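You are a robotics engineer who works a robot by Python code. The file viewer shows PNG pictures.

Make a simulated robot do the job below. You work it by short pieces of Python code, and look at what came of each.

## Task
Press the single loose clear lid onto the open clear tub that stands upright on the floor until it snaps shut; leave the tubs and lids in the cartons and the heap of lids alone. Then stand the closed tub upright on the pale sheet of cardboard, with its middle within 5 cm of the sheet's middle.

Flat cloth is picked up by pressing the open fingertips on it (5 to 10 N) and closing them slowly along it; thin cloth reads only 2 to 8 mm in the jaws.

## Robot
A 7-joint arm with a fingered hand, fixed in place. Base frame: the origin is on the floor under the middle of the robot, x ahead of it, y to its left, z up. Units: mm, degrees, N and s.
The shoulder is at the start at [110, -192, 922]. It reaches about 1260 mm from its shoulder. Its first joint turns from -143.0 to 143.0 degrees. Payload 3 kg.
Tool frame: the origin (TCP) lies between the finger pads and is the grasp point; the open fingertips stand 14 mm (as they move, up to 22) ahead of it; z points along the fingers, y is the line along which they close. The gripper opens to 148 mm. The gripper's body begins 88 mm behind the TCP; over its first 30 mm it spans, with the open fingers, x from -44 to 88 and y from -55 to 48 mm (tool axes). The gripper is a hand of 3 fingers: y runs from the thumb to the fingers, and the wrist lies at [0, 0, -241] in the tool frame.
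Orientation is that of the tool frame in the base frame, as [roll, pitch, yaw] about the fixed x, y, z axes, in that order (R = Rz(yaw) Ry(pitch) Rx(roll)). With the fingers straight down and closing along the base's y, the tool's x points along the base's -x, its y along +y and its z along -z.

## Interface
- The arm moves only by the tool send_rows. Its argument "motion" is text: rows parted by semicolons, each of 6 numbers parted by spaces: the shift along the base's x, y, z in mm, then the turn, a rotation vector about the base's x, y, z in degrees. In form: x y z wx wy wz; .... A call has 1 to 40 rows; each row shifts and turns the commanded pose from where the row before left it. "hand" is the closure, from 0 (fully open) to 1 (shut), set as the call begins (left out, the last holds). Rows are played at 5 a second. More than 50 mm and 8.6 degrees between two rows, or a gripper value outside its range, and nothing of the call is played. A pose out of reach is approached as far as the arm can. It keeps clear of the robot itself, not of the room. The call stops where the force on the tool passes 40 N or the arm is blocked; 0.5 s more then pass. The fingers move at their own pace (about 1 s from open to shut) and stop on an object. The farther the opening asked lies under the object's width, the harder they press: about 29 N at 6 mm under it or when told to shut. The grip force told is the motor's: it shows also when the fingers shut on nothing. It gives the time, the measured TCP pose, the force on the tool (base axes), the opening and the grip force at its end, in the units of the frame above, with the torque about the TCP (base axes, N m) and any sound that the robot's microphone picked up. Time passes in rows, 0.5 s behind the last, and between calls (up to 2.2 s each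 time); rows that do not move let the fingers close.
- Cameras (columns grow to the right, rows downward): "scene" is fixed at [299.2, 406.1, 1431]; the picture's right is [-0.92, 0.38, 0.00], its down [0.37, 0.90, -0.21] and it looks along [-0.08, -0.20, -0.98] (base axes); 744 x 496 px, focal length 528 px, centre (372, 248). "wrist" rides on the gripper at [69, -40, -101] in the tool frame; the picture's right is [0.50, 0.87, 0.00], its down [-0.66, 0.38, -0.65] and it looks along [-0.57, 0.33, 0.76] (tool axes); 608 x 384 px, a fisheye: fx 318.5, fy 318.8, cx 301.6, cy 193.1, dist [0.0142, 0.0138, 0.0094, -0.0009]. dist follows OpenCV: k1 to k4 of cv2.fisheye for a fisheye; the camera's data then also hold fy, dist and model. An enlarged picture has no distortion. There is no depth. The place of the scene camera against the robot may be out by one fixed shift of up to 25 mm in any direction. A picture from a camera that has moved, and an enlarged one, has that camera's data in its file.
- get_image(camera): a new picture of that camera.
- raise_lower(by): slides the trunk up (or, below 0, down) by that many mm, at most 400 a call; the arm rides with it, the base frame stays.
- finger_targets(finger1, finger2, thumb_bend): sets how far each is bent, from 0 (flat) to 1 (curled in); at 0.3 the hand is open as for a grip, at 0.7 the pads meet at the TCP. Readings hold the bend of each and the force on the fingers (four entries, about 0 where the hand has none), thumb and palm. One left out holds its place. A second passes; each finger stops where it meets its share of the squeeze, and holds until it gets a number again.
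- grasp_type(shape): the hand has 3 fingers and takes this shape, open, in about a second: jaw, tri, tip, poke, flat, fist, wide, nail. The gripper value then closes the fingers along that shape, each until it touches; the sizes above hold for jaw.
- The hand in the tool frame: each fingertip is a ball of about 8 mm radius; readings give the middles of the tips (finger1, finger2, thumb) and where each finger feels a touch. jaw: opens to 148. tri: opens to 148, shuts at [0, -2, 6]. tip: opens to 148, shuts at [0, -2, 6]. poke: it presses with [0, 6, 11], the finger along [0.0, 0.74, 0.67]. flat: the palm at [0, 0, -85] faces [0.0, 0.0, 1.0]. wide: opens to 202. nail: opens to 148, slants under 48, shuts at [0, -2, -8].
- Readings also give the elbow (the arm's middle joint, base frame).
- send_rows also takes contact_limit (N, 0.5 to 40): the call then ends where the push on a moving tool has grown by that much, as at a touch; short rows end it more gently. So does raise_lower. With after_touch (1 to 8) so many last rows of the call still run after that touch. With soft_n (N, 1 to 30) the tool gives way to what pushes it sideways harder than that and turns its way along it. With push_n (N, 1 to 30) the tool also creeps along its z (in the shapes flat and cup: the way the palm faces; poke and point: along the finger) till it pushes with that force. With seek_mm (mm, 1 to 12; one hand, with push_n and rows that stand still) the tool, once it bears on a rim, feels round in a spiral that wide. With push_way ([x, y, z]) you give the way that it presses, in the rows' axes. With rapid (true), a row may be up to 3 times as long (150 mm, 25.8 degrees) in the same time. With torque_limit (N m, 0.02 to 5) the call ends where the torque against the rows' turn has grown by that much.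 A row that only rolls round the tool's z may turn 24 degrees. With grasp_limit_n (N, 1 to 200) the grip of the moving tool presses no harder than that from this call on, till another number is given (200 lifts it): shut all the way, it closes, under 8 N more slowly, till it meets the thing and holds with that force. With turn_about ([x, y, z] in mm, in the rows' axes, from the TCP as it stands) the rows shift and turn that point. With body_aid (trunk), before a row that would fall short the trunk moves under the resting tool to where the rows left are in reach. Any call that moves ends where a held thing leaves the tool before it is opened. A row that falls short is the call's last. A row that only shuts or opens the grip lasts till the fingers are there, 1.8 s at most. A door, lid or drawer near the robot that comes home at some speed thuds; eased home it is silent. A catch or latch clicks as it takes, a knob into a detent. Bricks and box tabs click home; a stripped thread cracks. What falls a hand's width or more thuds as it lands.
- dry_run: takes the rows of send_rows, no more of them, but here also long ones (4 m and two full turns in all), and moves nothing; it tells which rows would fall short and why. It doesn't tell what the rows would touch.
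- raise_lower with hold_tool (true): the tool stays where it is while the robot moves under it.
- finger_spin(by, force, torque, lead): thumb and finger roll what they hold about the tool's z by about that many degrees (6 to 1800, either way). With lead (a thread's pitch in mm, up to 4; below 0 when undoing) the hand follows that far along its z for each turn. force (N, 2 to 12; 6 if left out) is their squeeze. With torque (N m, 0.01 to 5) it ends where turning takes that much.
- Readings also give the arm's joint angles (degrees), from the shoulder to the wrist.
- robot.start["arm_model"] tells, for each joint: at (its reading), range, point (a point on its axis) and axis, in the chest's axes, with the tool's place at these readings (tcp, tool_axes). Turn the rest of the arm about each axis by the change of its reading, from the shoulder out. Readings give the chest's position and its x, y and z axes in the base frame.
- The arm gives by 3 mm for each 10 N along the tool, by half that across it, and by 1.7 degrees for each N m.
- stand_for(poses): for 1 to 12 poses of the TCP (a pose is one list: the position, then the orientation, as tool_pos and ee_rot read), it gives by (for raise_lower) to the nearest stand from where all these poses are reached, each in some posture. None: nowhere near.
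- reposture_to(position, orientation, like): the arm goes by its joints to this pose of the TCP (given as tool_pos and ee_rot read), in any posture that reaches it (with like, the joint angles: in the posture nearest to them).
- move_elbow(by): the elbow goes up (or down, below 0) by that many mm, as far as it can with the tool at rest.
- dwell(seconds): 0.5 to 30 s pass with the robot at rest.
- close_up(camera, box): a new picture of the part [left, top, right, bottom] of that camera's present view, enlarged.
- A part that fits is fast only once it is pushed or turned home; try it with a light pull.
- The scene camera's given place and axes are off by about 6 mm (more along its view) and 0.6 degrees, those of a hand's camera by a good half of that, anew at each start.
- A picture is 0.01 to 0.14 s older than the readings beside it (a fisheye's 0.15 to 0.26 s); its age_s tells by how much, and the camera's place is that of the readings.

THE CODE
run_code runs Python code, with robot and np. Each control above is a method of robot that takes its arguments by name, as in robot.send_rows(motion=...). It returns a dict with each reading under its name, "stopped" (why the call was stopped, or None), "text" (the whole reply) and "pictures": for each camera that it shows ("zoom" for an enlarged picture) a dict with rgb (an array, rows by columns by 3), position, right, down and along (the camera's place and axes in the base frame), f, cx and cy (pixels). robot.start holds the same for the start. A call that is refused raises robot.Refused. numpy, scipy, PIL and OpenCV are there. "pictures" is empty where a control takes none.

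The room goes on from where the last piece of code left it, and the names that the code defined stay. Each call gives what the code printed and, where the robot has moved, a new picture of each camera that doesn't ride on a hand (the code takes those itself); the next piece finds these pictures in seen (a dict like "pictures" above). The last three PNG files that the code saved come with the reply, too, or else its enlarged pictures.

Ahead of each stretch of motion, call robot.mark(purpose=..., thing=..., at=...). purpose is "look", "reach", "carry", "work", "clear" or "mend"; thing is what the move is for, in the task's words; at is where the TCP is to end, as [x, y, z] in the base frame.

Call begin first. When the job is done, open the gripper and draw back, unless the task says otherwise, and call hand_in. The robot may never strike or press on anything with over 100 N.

Request:
begin()

```text
The code runs in /workdir/runs/start0.
clock: 0.0
tool_pos: [582.8, -210.7, 313.6]
ee_rot: [179.8, 0.0, -180.0]
contact_force: [-0.3, -0.9, -0.2]
torque: [0.06, 0.0, -0.02]
grip_width: 147.8
gripper_force: 0.1
shape: jaw
bend: [0.3, 0.3, 0.3]
finger forces: [0.0, 0.0, 0.0, 0.0, 0.0, 0.1]
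fingertips: [[71.0, 40.7, 6.3], [-70.6, 40.6, 5.6], [0.2, -81.2, 6.3]]
joint angles: [-2.1, 7.1, 35.5, 32.3, 89.3, -39.5, -45.2]
elbow: [400.4, -388.9, 564.1]
trunk travel left (down, up): [-40.0, 850.0]
chest position: [0.4, -5.5, 838.1]
chest axes: [[1.0, 0.0, -0.001], [0.0, 1.0, 0.0061], [0.001, -0.0061, 1.0]]
at 0 s; pictures: scene
```

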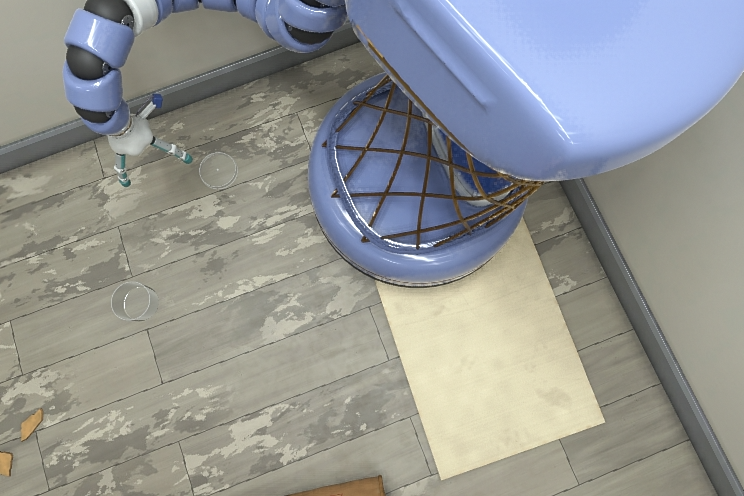

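```python
from PIL import Image
import json
print({k:v for k,v in robot.start.items() if k not in('pictures','text')})
sc=robot.start['pictures']['scene']
print({k:v for k,v in sc.items() if k!='rgb'})
a=robot.close_up(camera='scene',box=[178,135,262,205])
b=robot.close_up(camera='scene',box=[90,265,180,335])
w=robot.get_image(camera='wrist')
for n,r in (('a',a),('b',b),('w',w)):
    for k,p in r['pictures'].items():
        print(n,k,{kk:v for kk,v in p.items() if kk!='rgb'},p['rgb'].shape)
        Image.fromarray(p['rgb']).save(f'{n}.png')
```

```text
{'stopped': None, 'clock': 0.0, 'tool_pos': [582.8, -210.7, 313.6], 'ee_rot': [179.8, 0.0, -180.0], 'contact_force': [-0.3, -0.9, -0.2], 'torque': [0.06, 0.0, -0.02], 'grip_width': 147.8, 'gripper_force': 0.1, 'shape': 'jaw', 'bend': [0.3, 0.3, 0.3], 'finger forces': [0.0, 0.0, 0.0, 0.0, 0.0, 0.1], 'fingertips': [[71.0, 40.7, 6.3], [-70.6, 40.6, 5.6], [0.2, -81.2, 6.3]], 'joint angles': [-2.1, 7.1, 35.5, 32.3, 89.3, -39.5, -45.2], 'elbow': [400.4, -388.9, 564.1], 'trunk travel left (down, up)': [-40.0, 850.0], 'chest position': [0.4, -5.5, 838.1], 'chest axes': [[1.0, 0.0, -0.001], [0.0, 1.0, 0.0061], [0.001, -0.0061, 1.0]], 'arm_model': {'at': [-2.13, 7.07, 35.48, 32.31, 89.32, -39.46, -45.24], 'range': [[-141.0, 141.0], [-24.0, 37.0], [-36.0, 36.0], [-17.0, 37.0], [-164.0, 164.0], [-39.0, 39.0], [-172.0, 172.0]], 'point': [[109.1, -186.4, 85.6], [138.5, -186.8, -155.4], [192.6, -231.8, -289.7], [398.9, -386.0, -270.7], [448.6, -336.3, -233.4], [582.2, -204.3, -279.2], [582.3, -204.9, -339.2]], 'axis': [[0.001, -0.0061, -1.0], [0.1116, -2.9979, 0.0185], [-1.8626, -0.0738, -0.7247], [-1.3213, -1.3336, 3.5321], [0.624, 0.6247, 0.4693], [2.1125, -2.13, 0.0264], [0.0012, -0.0112, -0.9999]], 'slides': [False, False, False, False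, False, False, False], 'tcp': [582.5, -206.9, -519.8], 'tool_axes': [[-1.0, 0.0, -0.0012], [0.0001, 0.9999, -0.0112], [0.0012, -0.0112, -0.9999]]}}
{'position': array([ 299.2,  406.1, 1431. ]), 'right': array([-0.9247,  0.3807,  0.    ]), 'down': array([ 0.3721,  0.9037, -0.2119]), 'along': array([-0.0807, -0.196 , -0.9773]), 'f': 528.1, 'cx': 372.0, 'cy': 248.0, 'age_s': 0.042}
a zoom {'position': array([ 299.2,  406.1, 1431. ]), 'right': array([-0.9247,  0.3807,  0.    ]), 'down': array([ 0.3721,  0.9037, -0.2119]), 'along': array([-0.0807, -0.196 , -0.9773]), 'f': 3741.9, 'cx': 1449.0, 'cy': 800.7, 'age_s': 0.042} (496, 744, 3)
b zoom {'position': array([ 299.2,  406.1, 1431. ]), 'right': array([-0.9247,  0.3807,  0.    ]), 'down': array([ 0.3721,  0.9037, -0.2119]), 'along': array([-0.0807, -0.196 , -0.9773]), 'f': 3741.9, 'cx': 2051.3, 'cy': -120.5, 'age_s': 0.042} (496, 744, 3)
w wrist {'position': array([ 515.3, -251.3,  415.9]), 'right': array([-0.5004,  0.8657,  0.0031]), 'down': array([0.6564, 0.3771, 0.6534]), 'along': array([ 0.5645,  0.329 , -0.7571]), 'f': 318.5, 'cx': 301.6, 'cy': 193.1, 'fy': 318.8, 'dist': array([ 0.0142,  0.0138,  0.0094, -0.0009]), 'model': 'fisheye', 'age_s': 0.226} (384, 608, 3)
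at 0 s; pictures: a.png, b.png, w.png
```

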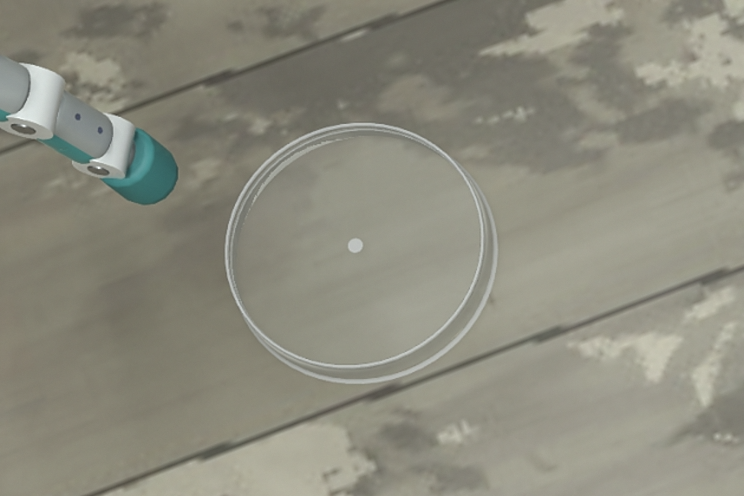

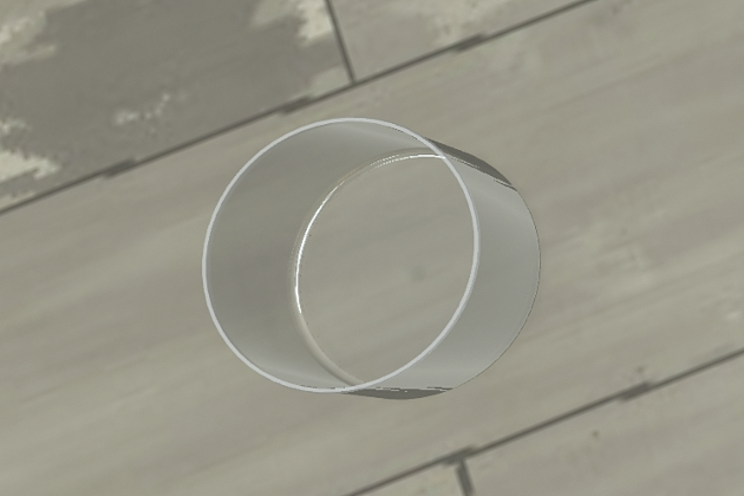

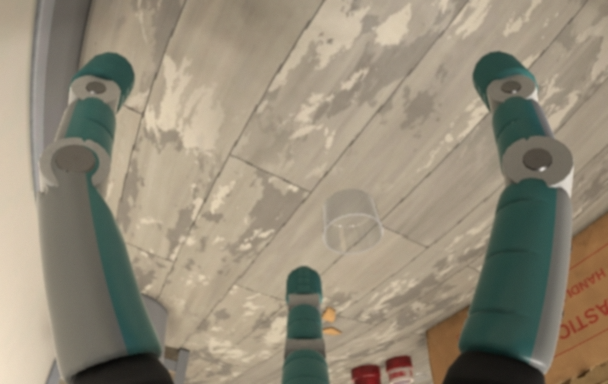

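```python
import cv2
from scipy.optimize import least_squares
from scipy.spatial.transform import Rotation as Rot
def ray(p,u,v):
    if p.get('model')=='fisheye':
        K=np.array([[p['f'],0,p['cx']],[0,p['fy'],p['cy']],[0,0,1.]])
        xy=cv2.fisheye.undistortPoints(np.array([[[u,v]]],float),K,np.array(p['dist'],float))[0,0]
        x,y=xy
    else:
        x=(u-p['cx'])/p['f'];y=(v-p['cy'])/p['f']
    d=np.array(p['along'])+x*np.array(p['right'])+y*np.array(p['down'])
    return d/np.linalg.norm(d)
def onz(p,u,v,z=0):
    d=ray(p,u,v);o=np.array(p['position'],float)
    return o+d*(z-o[2])/d[2]
def proj(p,P):
    P=np.atleast_2d(P)-np.array(p['position'],float)
    c=np.stack([P@np.array(p['right']),P@np.array(p['down']),P@np.array(p['along'])],1)
    if p.get('model')=='fisheye':
        K=np.array([[p['f'],0,p['cx']],[0,p['fy'],p['cy']],[0,0,1.]])
        return cv2.fisheye.projectPoints(c[None],np.zeros(3),np.zeros(3),K,np.array(p['dist'],float))[0][0]
    return np.stack([p['cx']+p['f']*c[:,0]/c[:,2],p['cy']+p['f']*c[:,1]/c[:,2]],1)
A=a['pictures']['zoom'];B=b['pictures']['zoom'];W=w['pictures']['wrist']
def fitc(P):
    P=np.array(P)[:,:2]
    r=least_squares(lambda x:np.linalg.norm(P-x[:2],axis=1)-x[2],[*P.mean(0),50])
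    return r.x.round(1),np.abs(r.fun).max().round(2)
lid_top=[(226,250),(360,124),(483,240),(345,366),(265,168),(440,152),(445,325),(262,335)]
lid_bot=[(496,250),(360,382),(450,347),(480,307),(300,368)]
for z in (0,10,15,20): print('lid top',z,fitc([onz(A,*q,z) for q in lid_top]),onz(A,355,245,z))
print('lid bot',fitc([onz(A,*q,0) for q in lid_bot]))
tub_top=[(204,265),(350,119),(477,245),(330,391),(250,160),(440,152),(435,350),(240,355)]
tub_bot=[(297,280),(420,154),(540,265),(410,398),(500,360),(330,195),(515,190),(325,360)]
for z in (60,70,80,90,100): print('tub top',z,fitc([onz(B,*q,z) for q in tub_top]))
print('tub bot',fitc([onz(B,*q,0) for q in tub_bot]))
for q in [(441,479),(605,422),(377,284),(524,219)]: print('sheet',onz(sc,*q))
z1=robot.close_up(camera='wrist',box=[300,170,410,270])
Z1=z1['pictures']['zoom'];print({k:v for k,v in Z1.items() if k!='rgb'})
Image.fromarray(Z1['rgb']).save('z1.png')
z2=robot.close_up(camera='scene',box=[330,170,660,496])
Image.fromarray(z2['pictures']['zoom']['rgb']).save('z2.png')
```

```text
lid top 0 (array([ 502.6, -261.9,   51.6]), np.float64(0.81)) [ 502.52622666 -261.88389025    0.        ]
lid top 10 (array([ 501.2, -257.3,   51.2]), np.float64(0.81)) [ 501.10535855 -257.21593853   10.        ]
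lid top 15 (array([ 500.5, -254.9,   51. ]), np.float64(0.8)) [ 500.3949245  -254.88196268   15.        ]
lid top 20 (array([ 499.8, -252.6,   50.8]), np.float64(0.8)) [ 499.68449044 -252.54798682   20.        ]
lid bot (array([ 500.5, -255.3,   52.6]), np.float64(0.49))
tub top 60 (array([819.7,  22.4,  50.2]), np.float64(1.15))
tub top 70 (array([816. ,  25.2,  49.8]), np.float64(1.14))
tub top 80 (array([812.2,  28. ,  49.5]), np.float64(1.13))
tub top 90 (array([808.4,  30.8,  49.1]), np.float64(1.13))
tub top 100 (array([804.6,  33.6,  48.7]), np.float64(1.12))
tub bot (array([817.4,  24.1,  46.8]), np.float64(0.97))
sheet [247.36826959 739.15878022   0.        ]
sheet [-201.08952345  774.70217732    0.        ]
sheet [206.72479922 217.379723     0.        ]
sheet [-245.07246026  204.48852818    0.        ]
{'position': array([ 515.3, -251.3,  415.9]), 'right': array([-0.5004,  0.8657,  0.0031]), 'down': array([0.6564, 0.3771, 0.6534]), 'along': array([ 0.5645,  0.329 , -0.7571]), 'f': 1663.6, 'cx': 8.0, 'cy': 154.0, 'age_s': 0.226}
at 0 s; pictures: z1.png, z2.png
```

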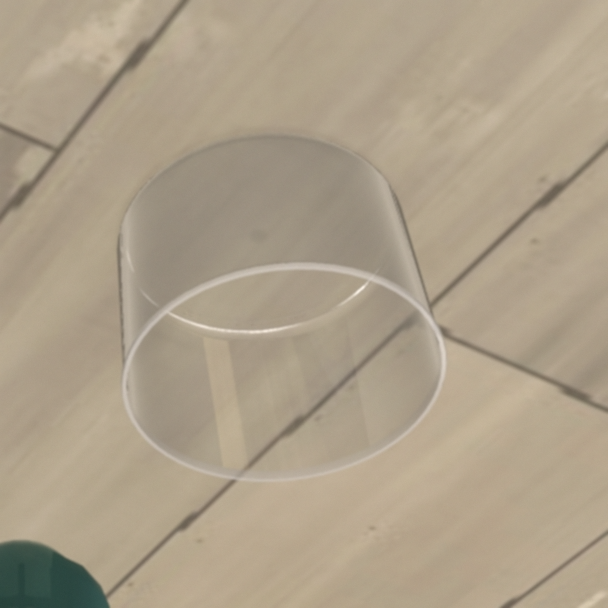

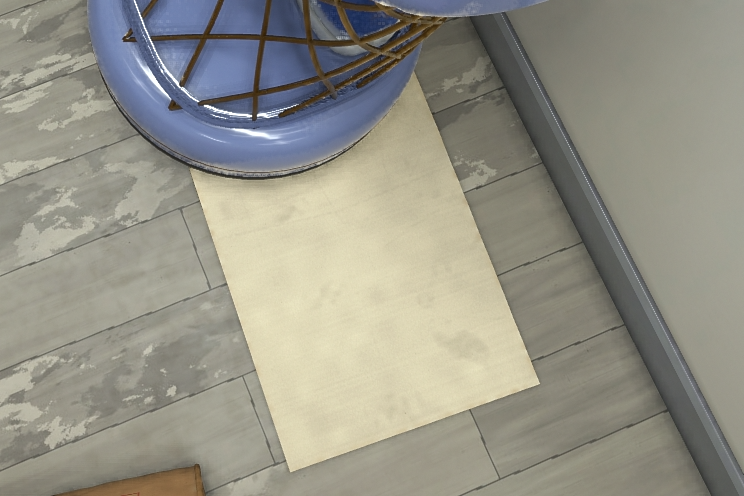

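```python
z3=robot.close_up(camera='scene',box=[480,165,590,255])
Z3=z3['pictures']['zoom'];Image.fromarray(Z3['rgb']).save('z3.png')
z4=robot.close_up(camera='scene',box=[330,235,440,315])
Z4=z4['pictures']['zoom'];Image.fromarray(Z4['rgb']).save('z4.png')
tt=[(124,385),(300,264),(444,362),(270,479),(170,303),(400,290),(400,440),(170,450)]
tb=[(270,136),(250,332),(123,235),(395,205),(170,165),(350,155),(170,315),(340,305)]
for z in (55,60,65,70,75):print(z,fitc([onz(Z1,*q,z) for q in tt]))
print(fitc([onz(Z1,*q,0) for q in tb]))
for yaw in (180,-135,-90,-45,0,45,90,135):
    for P in ([0,460,60],):
        try:
            r=robot.stand_for(poses=[[*P,180,0,yaw]])
            print(yaw,P,r['text'])
        except Exception as e: print(e)
```

```text
55 (array([822.8,  31.3,  51.7]), np.float64(1.4))
60 (array([818.5,  27.3,  51. ]), np.float64(1.38))
65 (array([814.3,  23.4,  50.3]), np.float64(1.36))
70 (array([810. ,  19.5,  49.6]), np.float64(1.34))
75 (array([805.8,  15.6,  48.9]), np.float64(1.32))
(array([815.9,  23.7,  46.9]), np.float64(0.78))
180 [0, 460, 60] by: 0.0
-135 [0, 460, 60] by: 0.0
-90 [0, 460, 60] by: 0.0
-45 [0, 460, 60] by: 0.0
0 [0, 460, 60] by: 0.0
45 [0, 460, 60] by: 0.0
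90 [0, 460, 60] by: 0.0
135 [0, 460, 60] by: 0.0
at 0 s; pictures: scene, z3.png, z4.png
```

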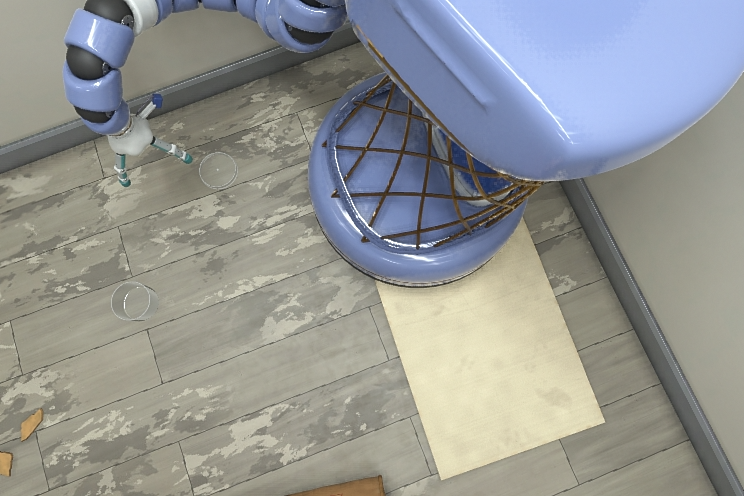

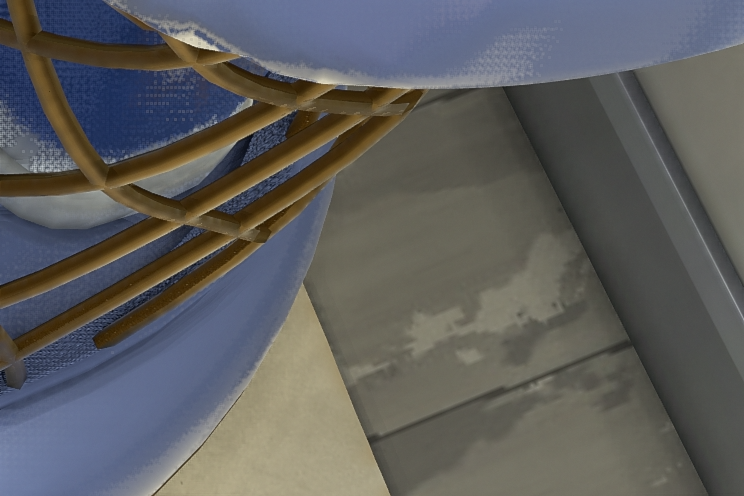

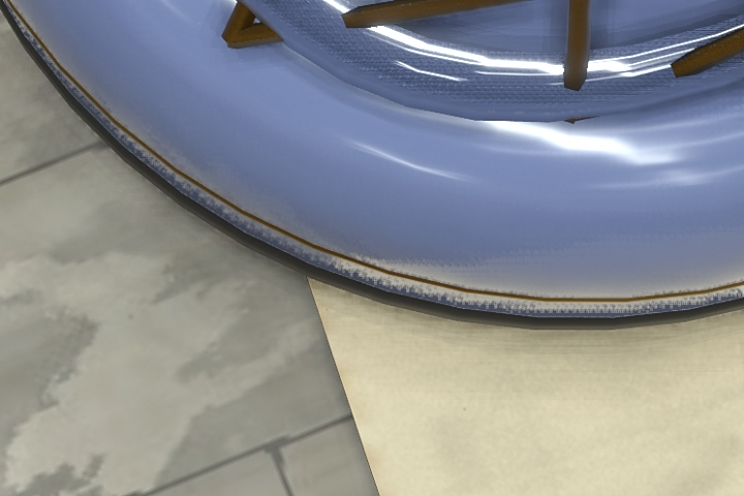

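```python
def fmt(rows): return '; '.join(' '.join(f'{v:.2f}' for v in r) for r in rows)
P0=np.array([582.8,-210.7,313.6])
for turn1,turn2,turn3 in ((0,0,0),(0,30,60),(0,30,90),(0,0,90)):
    pts=[[500.5,-255.2,120],[500.5,-255.2,23],[500.5,-255.2,110],[816,24,120],[816,24,60],[816,24,140],[560,330,160],[300,480,160],[0,460,130],[0,460,50]]
    tr=[turn1,0,0,turn2,0,0,turn3/3,turn3/3,turn3/3,0]
    rows=[];p=P0
    for q,t in zip(pts,tr):
        q=np.array(q,float);rows.append([*(q-p),0,0,t]);p=q
    try:
        r=robot.dry_run(motion=fmt(rows));print(turn1,turn2,turn3,r['text'])
    except Exception as e: print(e)
```

```text
0 0 0 would fall short: row 5 (row 5: the arm can't take that pose from this posture; short by 11.0 mm and 0.0 degrees; another posture of the arm reaches the last pose; with body_aid the robot looks for a place from which the rows are in reach)
fingertips at the last pose, as now bent (base frame): [[-71.0, 501.0, 45.0], [71.0, 501.0, 45.0], [0.0, 378.0, 45.0]]
0 30 60 would fall short: row 5 (row 5: the arm can't take that pose from this posture; short by 11.0 mm and 0.0 degrees; another posture of the arm reaches the last pose; with body_aid the robot looks for a place from which the rows are in reach)
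fingertips at the last pose, as now bent (base frame): [[-41.0, 389.0, 45.0], [-41.0, 531.0, 45.0], [82.0, 460.0, 45.0]]
0 30 90 would fall short: row 5 (row 5: the arm can't take that pose from this posture; short by 11.0 mm and 0.0 degrees; another posture of the arm reaches the last pose; with body_aid the robot looks for a place from which the rows are in reach)
fingertips at the last pose, as now bent (base frame): [[0.0, 378.0, 45.0], [-71.0, 501.0, 45.0], [71.0, 501.0, 45.0]]
0 0 90 would fall short: row 5 (row 5: the arm can't take that pose from this posture; short by 11.0 mm and 0.0 degrees; another posture of the arm reaches the last pose; with body_aid the robot looks for a place from which the rows are in reach)
fingertips at the last pose, as now bent (base frame): [[-41.0, 389.0, 45.0], [-41.0, 531.0, 45.0], [82.0, 460.0, 45.0]]
at 0 s; pictures: scene
```

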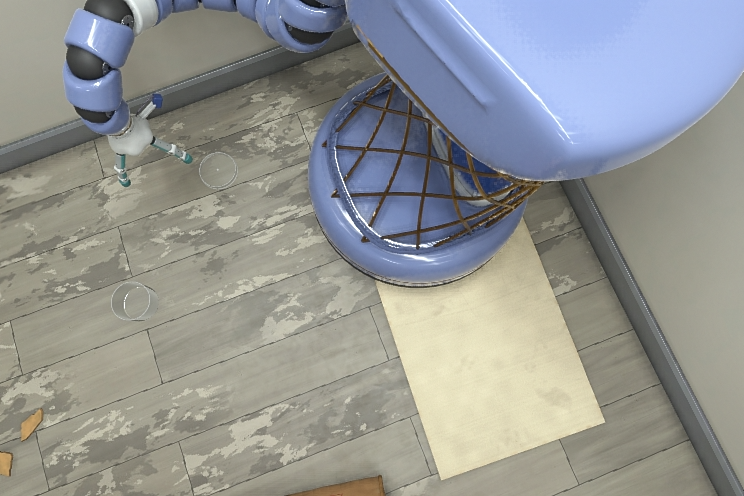

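```python
for poses in ([[816,24,45,180,0,180]],[[816,24,60,180,0,180]],[[816,24,75,180,0,180]],[[500,-255,22,180,0,180],[816,24,50,180,0,180],[0,450,45,180,0,-90]]):
    print(robot.stand_for(poses=poses)['text'])
am=robot.start['arm_model']
at=np.array(am['at']);pts_=np.array(am['point']);ax=np.array(am['axis']);rng=np.array(am['range'])
def fk(q):
    R=np.eye(3);t=np.zeros(3);J=[]
    for i in range(7):
        J.append(R@pts_[i]+t)
        Ri=Rot.from_rotvec(ax[i]*np.radians(q[i]-at[i])).as_matrix()
        ti=pts_[i]-Ri@pts_[i]
        t=R@ti+t;R=R@Ri
    return R@np.array(am['tcp'])+t,R@np.array(am['tool_axes']).T,np.array(J)
chest0=np.array(robot.start['chest position'])
def ik(P,Rt,q0,dz=0):
    def f(q):
        p,R,_=fk(q)
        return np.r_[p+chest0+[0,0,dz]-P,300*Rot.from_matrix(R@Rt.T).as_rotvec(),0.01*(q-q0)]
    r=least_squares(f,np.clip(q0,rng[:,0]+.01,rng[:,1]-.01),bounds=(rng[:,0],rng[:,1]))
    return r.x,np.linalg.norm(r.fun[:6])
def Rdown(yaw):return Rot.from_euler('xyz',[180,0,yaw],degrees=True).as_matrix()
for dz in (0,-35):
  q=at.copy()
  for P,y in (([500,-255,120],180),([500,-255,22],180),([816,24,120],180),([816,24,75],180),([816,24,55],180),([816,24,35],180),([560,330,160],210),([300,480,160],240),([0,460,130],270),([0,460,50],270)):
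    q,e=ik(np.array(P),Rdown(y),q,dz);print(dz,P,q.round(1),round(e,1),(fk(q)[2][3]+chest0+[0,0,dz]).round())
```

```text
by: None
by: None
by: 0.0
by: None
0 [500, -255, 120] [ -1.3  -2.2  36.   32.1  72.1 -31.9 -52.3] 0.0 [ 314. -399.  466.]
0 [500, -255, 22] [-16.1  -4.8  32.8  25.4  63.8 -26.8 -63.4] 0.0 [ 322. -344.  427.]
0 [816, 24, 120] [-29.4  10.5   7.6  15.1  11.7 -26.8 -67.9] 121.2 [465. -99. 519.]
0 [816, 24, 75] [-29.7   9.4   7.5  15.1  11.7 -25.3 -67.4] 139.4 [ 455. -102.  500.]
0 [816, 24, 55] [-29.8   8.9   7.4  15.1  11.6 -24.7 -67.2] 148.2 [ 451. -103.  492.]
0 [816, 24, 35] [-30.    8.4   7.4  15.1  11.6 -24.  -66.9] 157.4 [ 446. -104.  485.]
0 [560, 330, 160] [-61.3  11.3   7.7  15.   12.1 -29.1 -66.3] 70.1 [364.  79. 532.]
0 [300, 480, 160] [-86.2  11.4   7.7  15.1  11.9 -28.9 -71.4] 77.1 [225. 162. 533.]
0 [0, 460, 130] [-111.5   10.3    7.6   15.1   12.2  -28.4  -75.9] 60.1 [ 65. 169. 514.]
0 [0, 460, 50] [-112.     8.2    7.4   15.1   12.1  -25.4  -75. ] 94.6 [ 68. 149. 479.]
-35 [500, -255, 120] [  2.8  -0.7  36.   33.8  75.8 -33.6 -49.5] 0.0 [ 314. -414.  445.]
-35 [500, -255, 22] [-11.   -4.3  35.5  28.   68.  -28.3 -58.4] 0.0 [ 320. -366.  411.]
-35 [816, 24, 120] [-29.2  11.4   7.7  15.1  11.7 -28.  -68.3] 108.6 [471. -97. 500.]
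-35 [816, 24, 75] [-29.5  10.2   7.6  15.1  11.7 -26.4 -67.8] 125.0 [ 463. -100.  480.]
-35 [816, 24, 55] [-29.6   9.7   7.5  15.1  11.7 -25.8 -67.6] 133.0 [ 458. -101.  471.]
-35 [816, 24, 35] [-29.7   9.3   7.5  15.1  11.7 -25.1 -67.4] 141.5 [ 454. -102.  463.]
-35 [560, 330, 160] [-61.1  12.3   7.8  15.   12.1 -30.4 -66.6] 58.9 [369.  85. 515.]
-35 [300, 480, 160] [-86.1  12.4   7.8  15.   11.8 -30.2 -71.7] 66.0 [227. 169. 515.]
-35 [0, 460, 130] [-111.4   11.3    7.7   15.    12.2  -29.8  -76.3] 47.5 [ 63. 176. 496.]
-35 [0, 460, 50] [-111.8    9.1    7.5   15.1   12.2  -26.7  -75.4] 78.6 [ 66. 158. 459.]
at 0 s; pictures: scene
```

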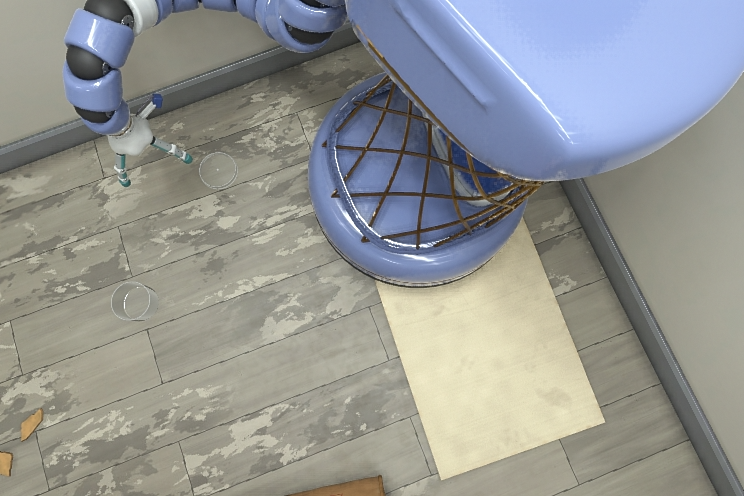

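```python
def dry(pts,rots=None,p=None):
    p=P0 if p is None else np.array(p,float);rows=[]
    for i,q in enumerate(pts):
        q=np.array(q,float);rows.append([*(q-p),*(rots[i] if rots else (0,0,0))]);p=q
    try: return robot.dry_run(motion=fmt(rows))['text'].split('\n')[0]
    except Exception as e: return str(e)
for z in (120,100,90,85,80,75,70,65,60,50,40):
    print(z,dry([[500.5,-255.2,120],[500.5,-255.2,23],[500.5,-255.2,110],[816,24,130],[816,24,z]]))
for z in (75,70,65,62,60,55):
    print(z,robot.stand_for(poses=[[816,24,z,180,0,180]])['text'])
for z in (60,50,40,30):
    print('sheet',z,dry([[500.5,-255.2,120],[816,24,130],[560,330,160],[300,480,160],[0,460,130],[0,460,z]],[(0,0,0),(0,0,0),(0,0,30),(0,0,30),(0,0,30),(0,0,0)]))
```

```text
120 every row is in reach
100 every row is in reach
90 every row is in reach
85 every row is in reach
80 every row is in reach
75 every row is in reach
70 every row is in reach
65 would fall short: row 5 (row 5: the arm can't take that pose from this posture; short by 6.0 mm and 0.0 degrees; no clear posture reaches the last pose from here; it does with the tool turned by [11.0, -11.0, 0.0] degrees about the base axes; with body_aid the robot looks for a place from which the rows are in reach)
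60 would fall short: row 5 (row 5: the arm can't take that pose from this posture; short by 12.0 mm and 0.0 degrees; no clear posture reaches the last pose from here; it does with the tool turned by [11.0, -11.0, 0.0] degrees about the base axes; with body_aid the robot looks for a place from which the rows are in reach)
50 would fall short: row 5 (row 5: the arm can't take that pose from this posture; short by 21.0 mm and 0.0 degrees; no clear posture reaches the last pose from here; it does with the tool turned by [11.0, -11.0, 0.0] degrees about the base axes; with body_aid the robot looks for a place from which the rows are in reach)
40 would fall short: row 5 (row 5: the arm can't take that pose from this posture; short by 32.0 mm and 0.0 degrees; no clear posture reaches the last pose from here; it does with the tool turned by [11.0, -11.0, 0.0] degrees about the base axes; with body_aid the robot looks for a place from which the rows are in reach)
75 by: 0.0
70 by: None
65 by: None
62 by: None
60 by: None
55 by: None
sheet 60 would fall short: row 6 (row 6: the arm would meet the robot's body; short by 67.0 mm and 0.0 degrees; another posture of the arm reaches the last pose; with body_aid the robot looks for a place from which the rows are in reach)
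sheet 50 would fall short: row 6 (row 6: the arm would meet the robot's body; short by 76.0 mm and 0.0 degrees; another posture of the arm reaches the last pose; with body_aid the robot looks for a place from which the rows are in reach)
sheet 40 would fall short: row 6 (row 6: the arm would meet the robot's body; short by 87.0 mm and 0.0 degrees; another posture of the arm reaches the last pose; with body_aid the robot looks for a place from which the rows are in reach)
sheet 30 would fall short: row 6 (row 6: the arm would meet the robot's body; short by 97.0 mm and 0.0 degrees; the last pose is in reach with the trunk moved by 50.0 mm; with body_aid the robot looks for a place from which the rows are in reach)
at 0 s; pictures: scene
```

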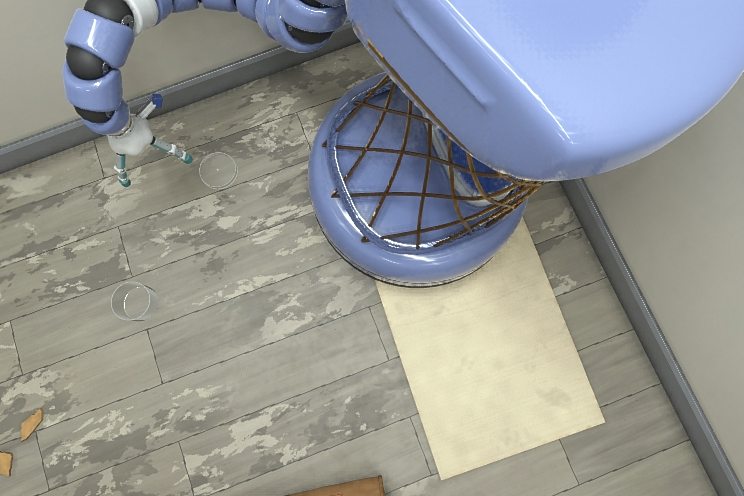

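```python
def leanvec(deg,az=17):
    a_=np.radians(az);return np.array([np.sin(a_),-np.cos(a_),0])*deg
for lean in (1.5,2,3,4):
  for z in (65,60,55,50,45,40,30):
    s=dry([[500.5,-255.2,120],[500.5,-255.2,23],[500.5,-255.2,110],[816,24,130],[816,24,z]],[leanvec(lean),(0,0,0),(0,0,0),(0,0,0),(0,0,0)])
    if 'every' not in s: print(lean,z,s[:120]);break
# rectify sheet
tiles=[]
for u in range(360,620,100):
    for v in range(200,496,70):
        tiles.append(robot.close_up(camera='scene',box=[u,v,min(u+124,744),min(v+83,496)])['pictures']['zoom'])
xs=np.arange(-320,320,0.75);ys=np.arange(100,830,0.75)
X,Y=np.meshgrid(xs,ys);G=np.stack([X.ravel(),Y.ravel(),np.full(X.size,2.)],1)
acc=np.zeros((*X.shape,3));cnt=np.zeros(X.shape)
for t in tiles:
    uv=proj(t,G).astype(np.float32);U=uv[:,0].reshape(X.shape);V=uv[:,1].reshape(X.shape)
    h,w_=t['rgb'].shape[:2]
    m=(U>1)&(U<w_-2)&(V>1)&(V<h-2)
    acc+=cv2.remap(t['rgb'],U,V,cv2.INTER_LINEAR)*m[...,None];cnt+=m
top=acc/np.maximum(cnt,1)[...,None]
Image.fromarray(top.astype(np.uint8)).save('top.png')
g=top.mean(2);e=np.clip((g-165)*5,0,255).astype(np.uint8)
Image.fromarray(e).save('top2.png')
```

```text
1.5 55 would fall short: row 5 (row 5: the arm can't take that pose from this posture; short by 5.0 mm and 0.0 degrees; no clea
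2 50 would fall short: row 5 (row 5: the arm can't take that pose from this posture; short by 7.0 mm and 0.0 degrees; no clea
3 45 would fall short: row 5 (row 5: the arm can't take that pose from this posture; short by 4.0 mm and 0.0 degrees; no clea
4 30 would fall short: row 5 (row 5: the arm can't take that pose from this posture; short by 11.0 mm and 0.0 degrees; no cle
at 0 s; pictures: scene, top.png, top2.png
```

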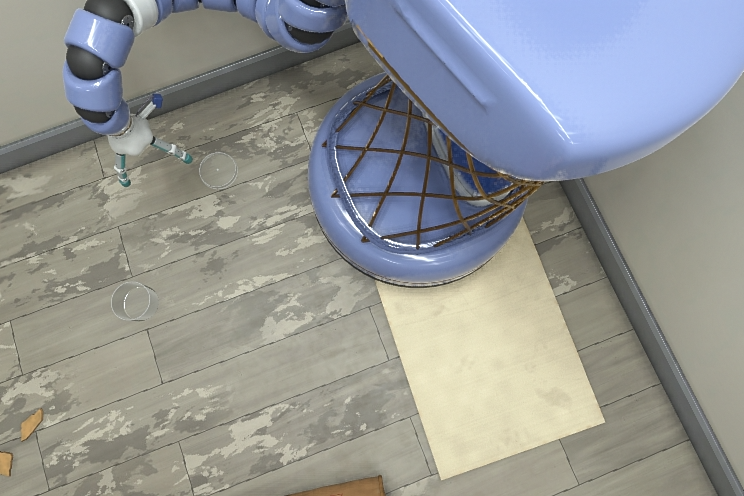

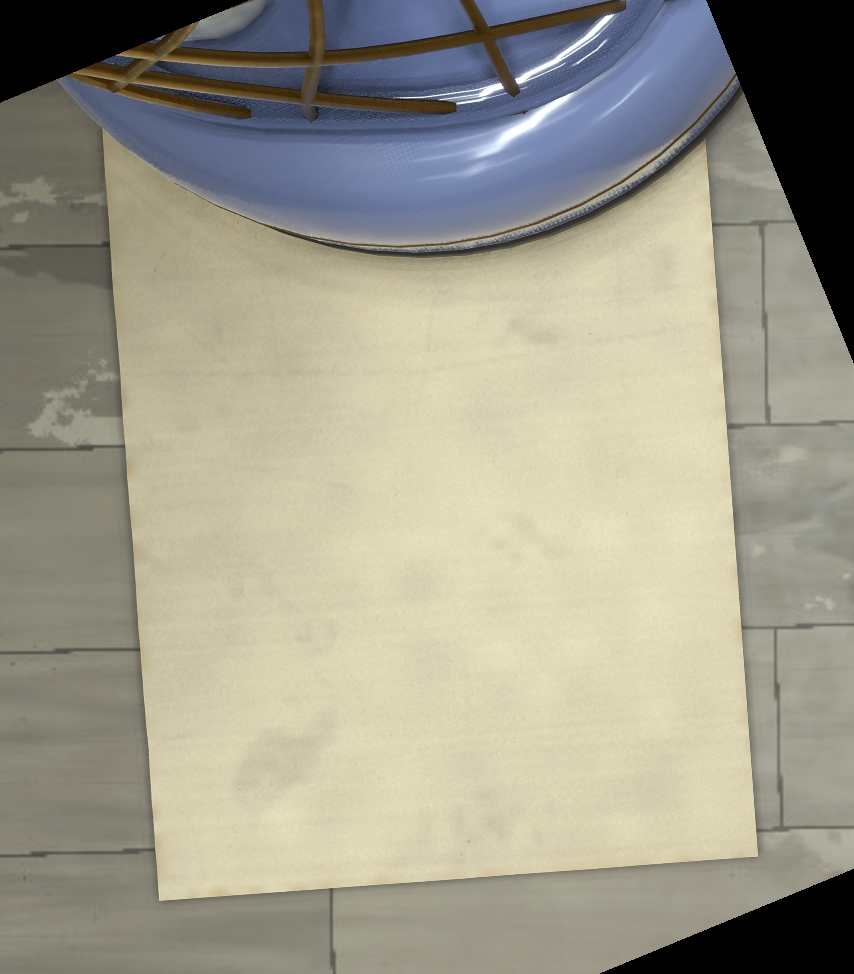

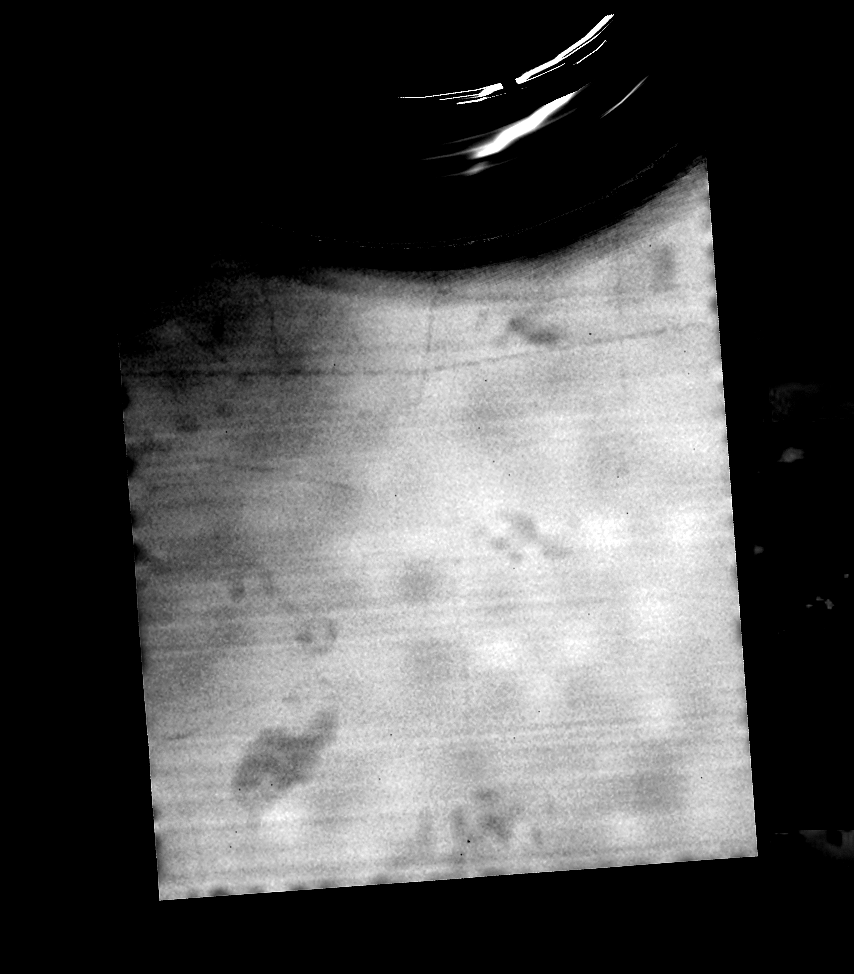

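```python
from scipy.interpolate import CubicSpline
def Rof(e):return Rot.from_euler('xyz',e,degrees=True)
cmdP=P0.copy();cmdR=Rof(robot.start['ee_rot'])
def plan(pts,R1=None,step=40,p0=None,R0=None,ease=True,rfrac=1.0):
    p0=cmdP if p0 is None else np.array(p0,float);R0=cmdR if R0 is None else R0
    Q=np.array([p0,*pts],float);d=np.r_[0,np.cumsum(np.linalg.norm(np.diff(Q,axis=0),axis=1))]
    if len(Q)>2:
        from scipy.interpolate import PchipInterpolator
        cs=PchipInterpolator(d,Q)
    else: cs=lambda s:Q[0]+np.outer(s/max(d[-1],1e-9),Q[1]-Q[0])
    rv=np.zeros(3) if R1 is None else (R1*R0.inv()).as_rotvec(degrees=True)
    n=max(int(np.ceil(max(d[-1]/step,np.linalg.norm(rv)/7/rfrac))),1)
    if ease and n>=2:
        wts=np.ones(n+2);wts[0]=.5;wts[-1]=.3;wts[-2]=.7
    else: wts=np.ones(n)
    s=np.r_[0,np.cumsum(wts)]/wts.sum()
    P=cs(s*d[-1]);sr=np.minimum(s/rfrac,1)
    return np.c_[np.diff(P,axis=0),np.outer(np.diff(sr),rv)]
def show(r):
    print({k:r.get(k) for k in('stopped','clock','tool_pos','ee_rot','contact_force','torque','grip_width','gripper_force','bend','finger forces','fingertips','joint angles','elbow','trunk travel left (down, up)')})
def go(pts,R1=None,step=40,ease=True,rfrac=1.0,pad=0,**kw):
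    global cmdP,cmdR,last
    rows=plan(pts,R1,step,ease=ease,rfrac=rfrac)
    if pad: rows=np.r_[rows,np.zeros((pad,6))]
    r=robot.send_rows(motion=fmt(rows),**kw);last=r
    if r['stopped'] is None:
        cmdP=np.array(pts[-1],float)
        if R1 is not None: cmdR=R1
    else:
        cmdP=np.array(r['tool_pos']);cmdR=Rof(r['ee_rot'])
    print(r['text']);return r
Rg=Rot.from_rotvec(leanvec(2),degrees=True)*Rof([180,0,167])
print(Rg.as_euler('xyz',degrees=True))
robot.mark(purpose='reach',thing='the loose clear lid',at=[500,-255,23])
r=go([[500.2,-255.3,80]],Rg)
w2=robot.get_image(camera='wrist')['pictures']['wrist'];Image.fromarray(w2['rgb']).save('w2.png')
print({k:v for k,v in w2.items() if k!='rgb'});print(proj(w2,[500.5,-255.2,14]))
```

```text
[178.99969529   1.73196284 166.98487963]
clock: 2.3
tool_pos: [501.0, -255.0, 83.4]
ee_rot: [179.3, 1.6, 167.0]
contact_force: [-0.1, -0.1, 0.4]
torque: [-0.02, -0.04, -0.01]
grip_width: 147.8
gripper_force: 0.1
shape: jaw
bend: [0.3, 0.3, 0.3]
finger forces: [0.1, 0.0, 0.0, 0.1, 0.1, 0.0]
fingertips: [[71.0, 40.7, 6.3], [-70.6, 40.6, 5.6], [0.2, -81.2, 6.3]]
joint angles: [-4.0, -2.8, 29.2, 29.9, 57.4, -31.9, -48.1]
elbow: [259.5, -383.2, 403.8]
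joints allow a turn about the tool's z of: [100.0, -130.0]
trunk travel left (down, up): [-40.0, 850.0]
chest position: [-0.6, -5.4, 836.3]
chest axes: [[1.0, 0.0, -0.0005], [0.0, 1.0, 0.0062], [0.0005, -0.0062, 1.0]]
{'position': array([ 421.5, -279.1,  181.1]), 'right': array([-2.910e-01,  9.567e-01, -7.000e-04]), 'down': array([0.7038, 0.2146, 0.6772]), 'along': array([ 0.648 ,  0.1966, -0.7359]), 'f': 318.5, 'cx': 301.6, 'cy': 193.1, 'fy': 318.8, 'dist': array([ 0.0142,  0.0138,  0.0094, -0.0009]), 'model': 'fisheye', 'age_s': 0.225}
[[301.58803288 102.07991094]]
at 2 s; pictures: scene, w2.png
```

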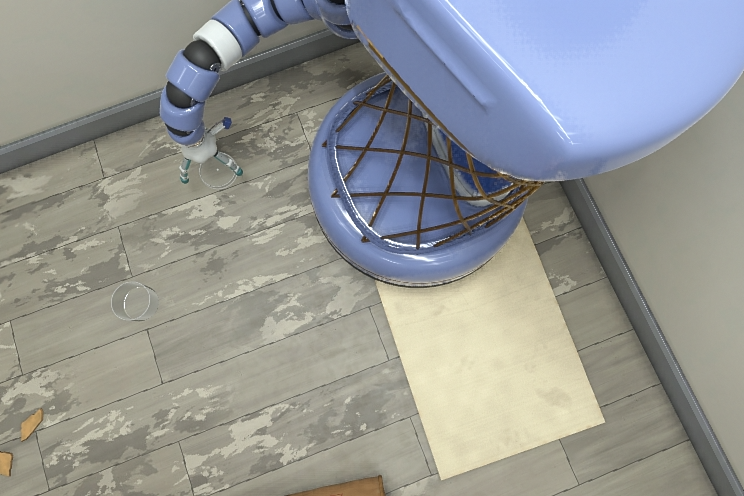

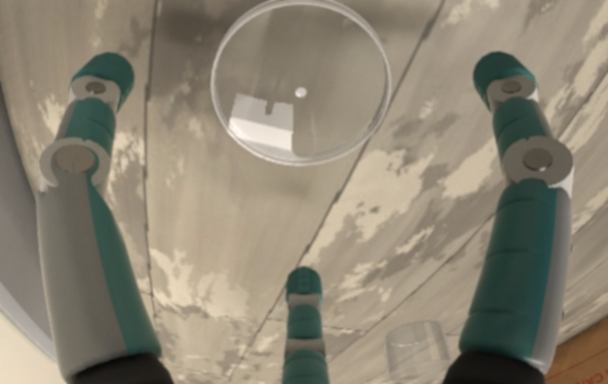

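```python
r=robot.close_up(camera='wrist',box=[200,0,404,180]);L1=r['pictures']['zoom'];Image.fromarray(L1['rgb']).save('l1.png')
print({k:v for k,v in L1.items() if k!='rgb'},L1['rgb'].shape);print(r['text'])
r=robot.close_up(camera='wrist',box=[370,300,470,384]);T1=r['pictures']['zoom'];Image.fromarray(T1['rgb']).save('t1.png')
print({k:v for k,v in T1.items() if k!='rgb'},T1['rgb'].shape)
```

```text
{'position': array([ 421.5, -279.1,  181.1]), 'right': array([-2.910e-01,  9.567e-01, -7.000e-04]), 'down': array([0.7038, 0.2146, 0.6772]), 'along': array([ 0.648 ,  0.1966, -0.7359]), 'f': 807.6, 'cx': 302.6, 'cy': 608.0, 'age_s': 0.225} (608, 608, 3)
2.54 times; it has an f, cx and cy of its own
{'position': array([ 421.5, -279.1,  181.1]), 'right': array([-2.910e-01,  9.567e-01, -7.000e-04]), 'down': array([0.7038, 0.2146, 0.6772]), 'along': array([ 0.648 ,  0.1966, -0.7359]), 'f': 1392.9, 'cx': -315.1, 'cy': -464.7, 'age_s': 0.225} (608, 608, 3)
at 2 s; pictures: l1.png, t1.png
```

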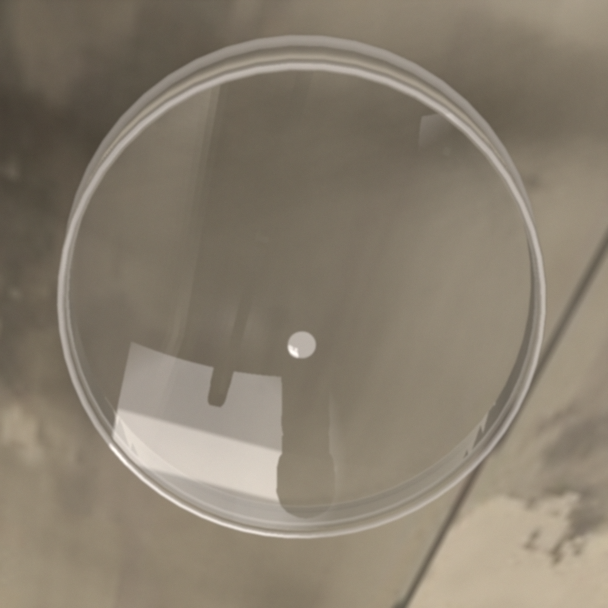

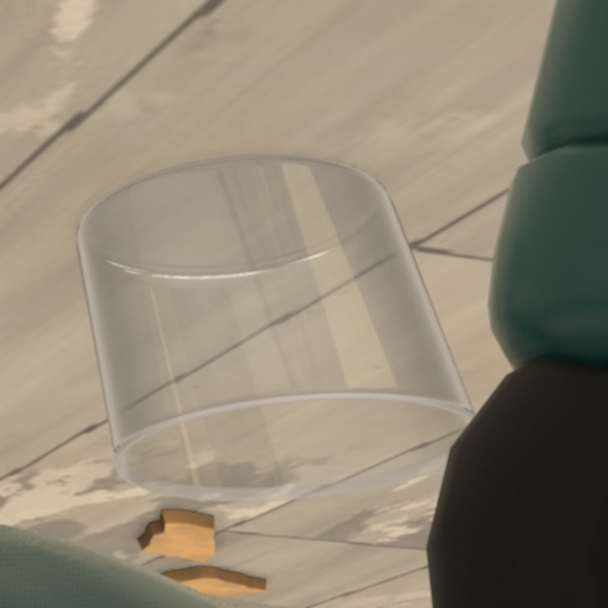

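```python
lt=[(300,65),(61,300),(542,310),(300,535),(113,447),(500,168),(100,170),(480,462)]
lb=[(300,40),(200,60),(400,62),(130,112),(470,113)]
for z in (10,13,15,18):print(z,fitc([onz(L1,*q,z) for q in lt]),onz(L1,301.5,345,z).round(1))
print(fitc([onz(L1,*q,1) for q in lb]))
tt=[(116,460),(330,396),(200,413),(430,402),(470,420),(260,497),(160,490),(400,471)]
tb=[(260,155),(78,235),(200,276),(385,195),(150,177),(330,163),(310,260),(120,266)]
for z in (55,60,65,70,75):print(z,fitc([onz(T1,*q,z) for q in tt]))
print(fitc([onz(T1,*q,0) for q in tb]))
```

```text
10 (array([ 497. , -256.4,   52.5]), np.float64(0.48)) [ 496.5 -256.7   10. ]
13 (array([ 495.7, -256.8,   51.6]), np.float64(0.47)) [ 495.2 -257.1   13. ]
15 (array([ 494.8, -257.1,   51. ]), np.float64(0.46)) [ 494.3 -257.3   15. ]
18 (array([ 493.4, -257.5,   50.1]), np.float64(0.46)) [ 493.  -257.7   18. ]
(array([ 494.3, -257.8,   52.3]), np.float64(0.16))
55 (array([847.2,  45.7,  53. ]), np.float64(3.93))
60 (array([830.3,  32.8,  50.9]), np.float64(3.77))
65 (array([813.4,  20. ,  48.8]), np.float64(3.62))
70 (array([796.5,   7.1,  46.7]), np.float64(3.46))
75 (array([779.7,  -5.8,  44.6]), np.float64(3.31))
(array([817.2,  25.2,  47.8]), np.float64(1.17))
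at 2 s; pictures: none, as the robot has not moved
```

```python
def overlay_tips(p,rd,rad=8,name='o.png'):
    im=p['rgb'].copy();R=Rof(rd['ee_rot']);P=np.array(rd['tool_pos'])
    for t in rd['fingertips']:
        c=P+R.apply(t);d=c-p['position'];d/=np.linalg.norm(d)
        e1=np.cross(d,[0,0,1.]);e1/=np.linalg.norm(e1);e2=np.cross(d,e1)
        th=np.linspace(0,2*np.pi,40)
        uv=proj(p,c+rad*(np.outer(np.cos(th),e1)+np.outer(np.sin(th),e2)))
        for u,v in uv:
            if abs(u)<5000 and abs(v)<5000: cv2.circle(im,(int(round(u)),int(round(v))),1,(255,0,0),-1)
    return im
ims=[]
for box in ([65,35,155,125],[460,35,550,125],[260,245,350,335]):
    p=robot.close_up(camera='wrist',box=box)['pictures']['zoom']
    ims.append(overlay_tips(p,last))
Image.fromarray(np.concatenate(ims,1)).save('o.png')
```

```text
at 2 s; pictures: o.png
```

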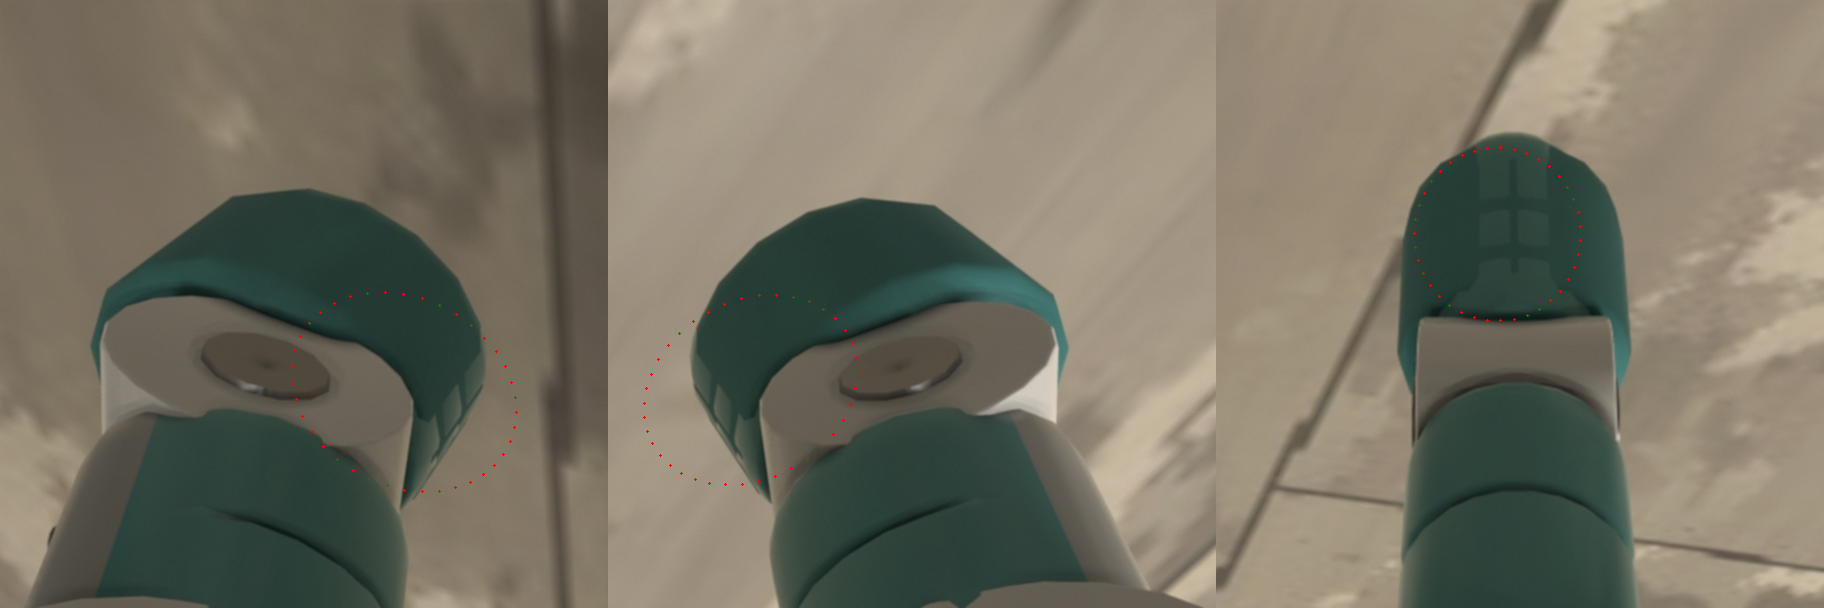

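```python
def tipsbase(rd):return (np.array(rd['tool_pos'])+Rof(rd['ee_rot']).apply(rd['fingertips'])).round(1)
r=go([[495.5,-257,23.5]],step=22,hand=0.13,pad=1)
print(tipsbase(r))
w3=robot.get_image(camera='wrist')['pictures']['wrist'];Image.fromarray(w3['rgb']).save('w3.png')
L2=robot.close_up(camera='wrist',box=[150,60,454,340])['pictures']['zoom'];Image.fromarray(L2['rgb']).save('l2.png')
print({k:v for k,v in L2.items() if k!='rgb'})
```

```text
clock: 4.1
tool_pos: [496.7, -257.6, 26.6]
ee_rot: [179.3, 1.7, 167.0]
contact_force: [-0.9, -0.5, -0.2]
torque: [0.01, 0.0, 0.0]
grip_width: 127.7
gripper_force: 0.0
shape: jaw
bend: [0.35, 0.35, 0.36]
finger forces: [0.0, 0.0, 0.0, 0.1, 0.0, 0.1]
fingertips: [[63.1, 35.6, 6.2], [-62.7, 36.2, 6.1], [0.4, -73.2, 6.3]]
joint angles: [-12.2, -3.7, 27.4, 27.0, 52.4, -29.3, -50.1]
elbow: [261.1, -372.0, 378.2]
joints allow a turn about the tool's z of: [90.0, -130.0]
trunk travel left (down, up): [-40.0, 850.0]
chest position: [-0.6, -5.3, 836.3]
chest axes: [[1.0, 0.0, -0.0005], [0.0, 1.0, 0.0061], [0.0005, -0.0061, 1.0]]
[[ 443.4 -208.7   19. ]
 [ 566.1 -236.4   22.8]
 [ 480.1 -328.8   19.4]]
{'position': array([ 418.1, -282.5,  123.8]), 'right': array([-2.914e-01,  9.566e-01, -8.000e-04]), 'down': array([0.703 , 0.2147, 0.678 ]), 'along': array([ 0.6487,  0.197 , -0.7351]), 'f': 547.8, 'cx': 302.9, 'cy': 288.2, 'age_s': 0.235}
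at 4 s; pictures: scene, w3.png, l2.png
```

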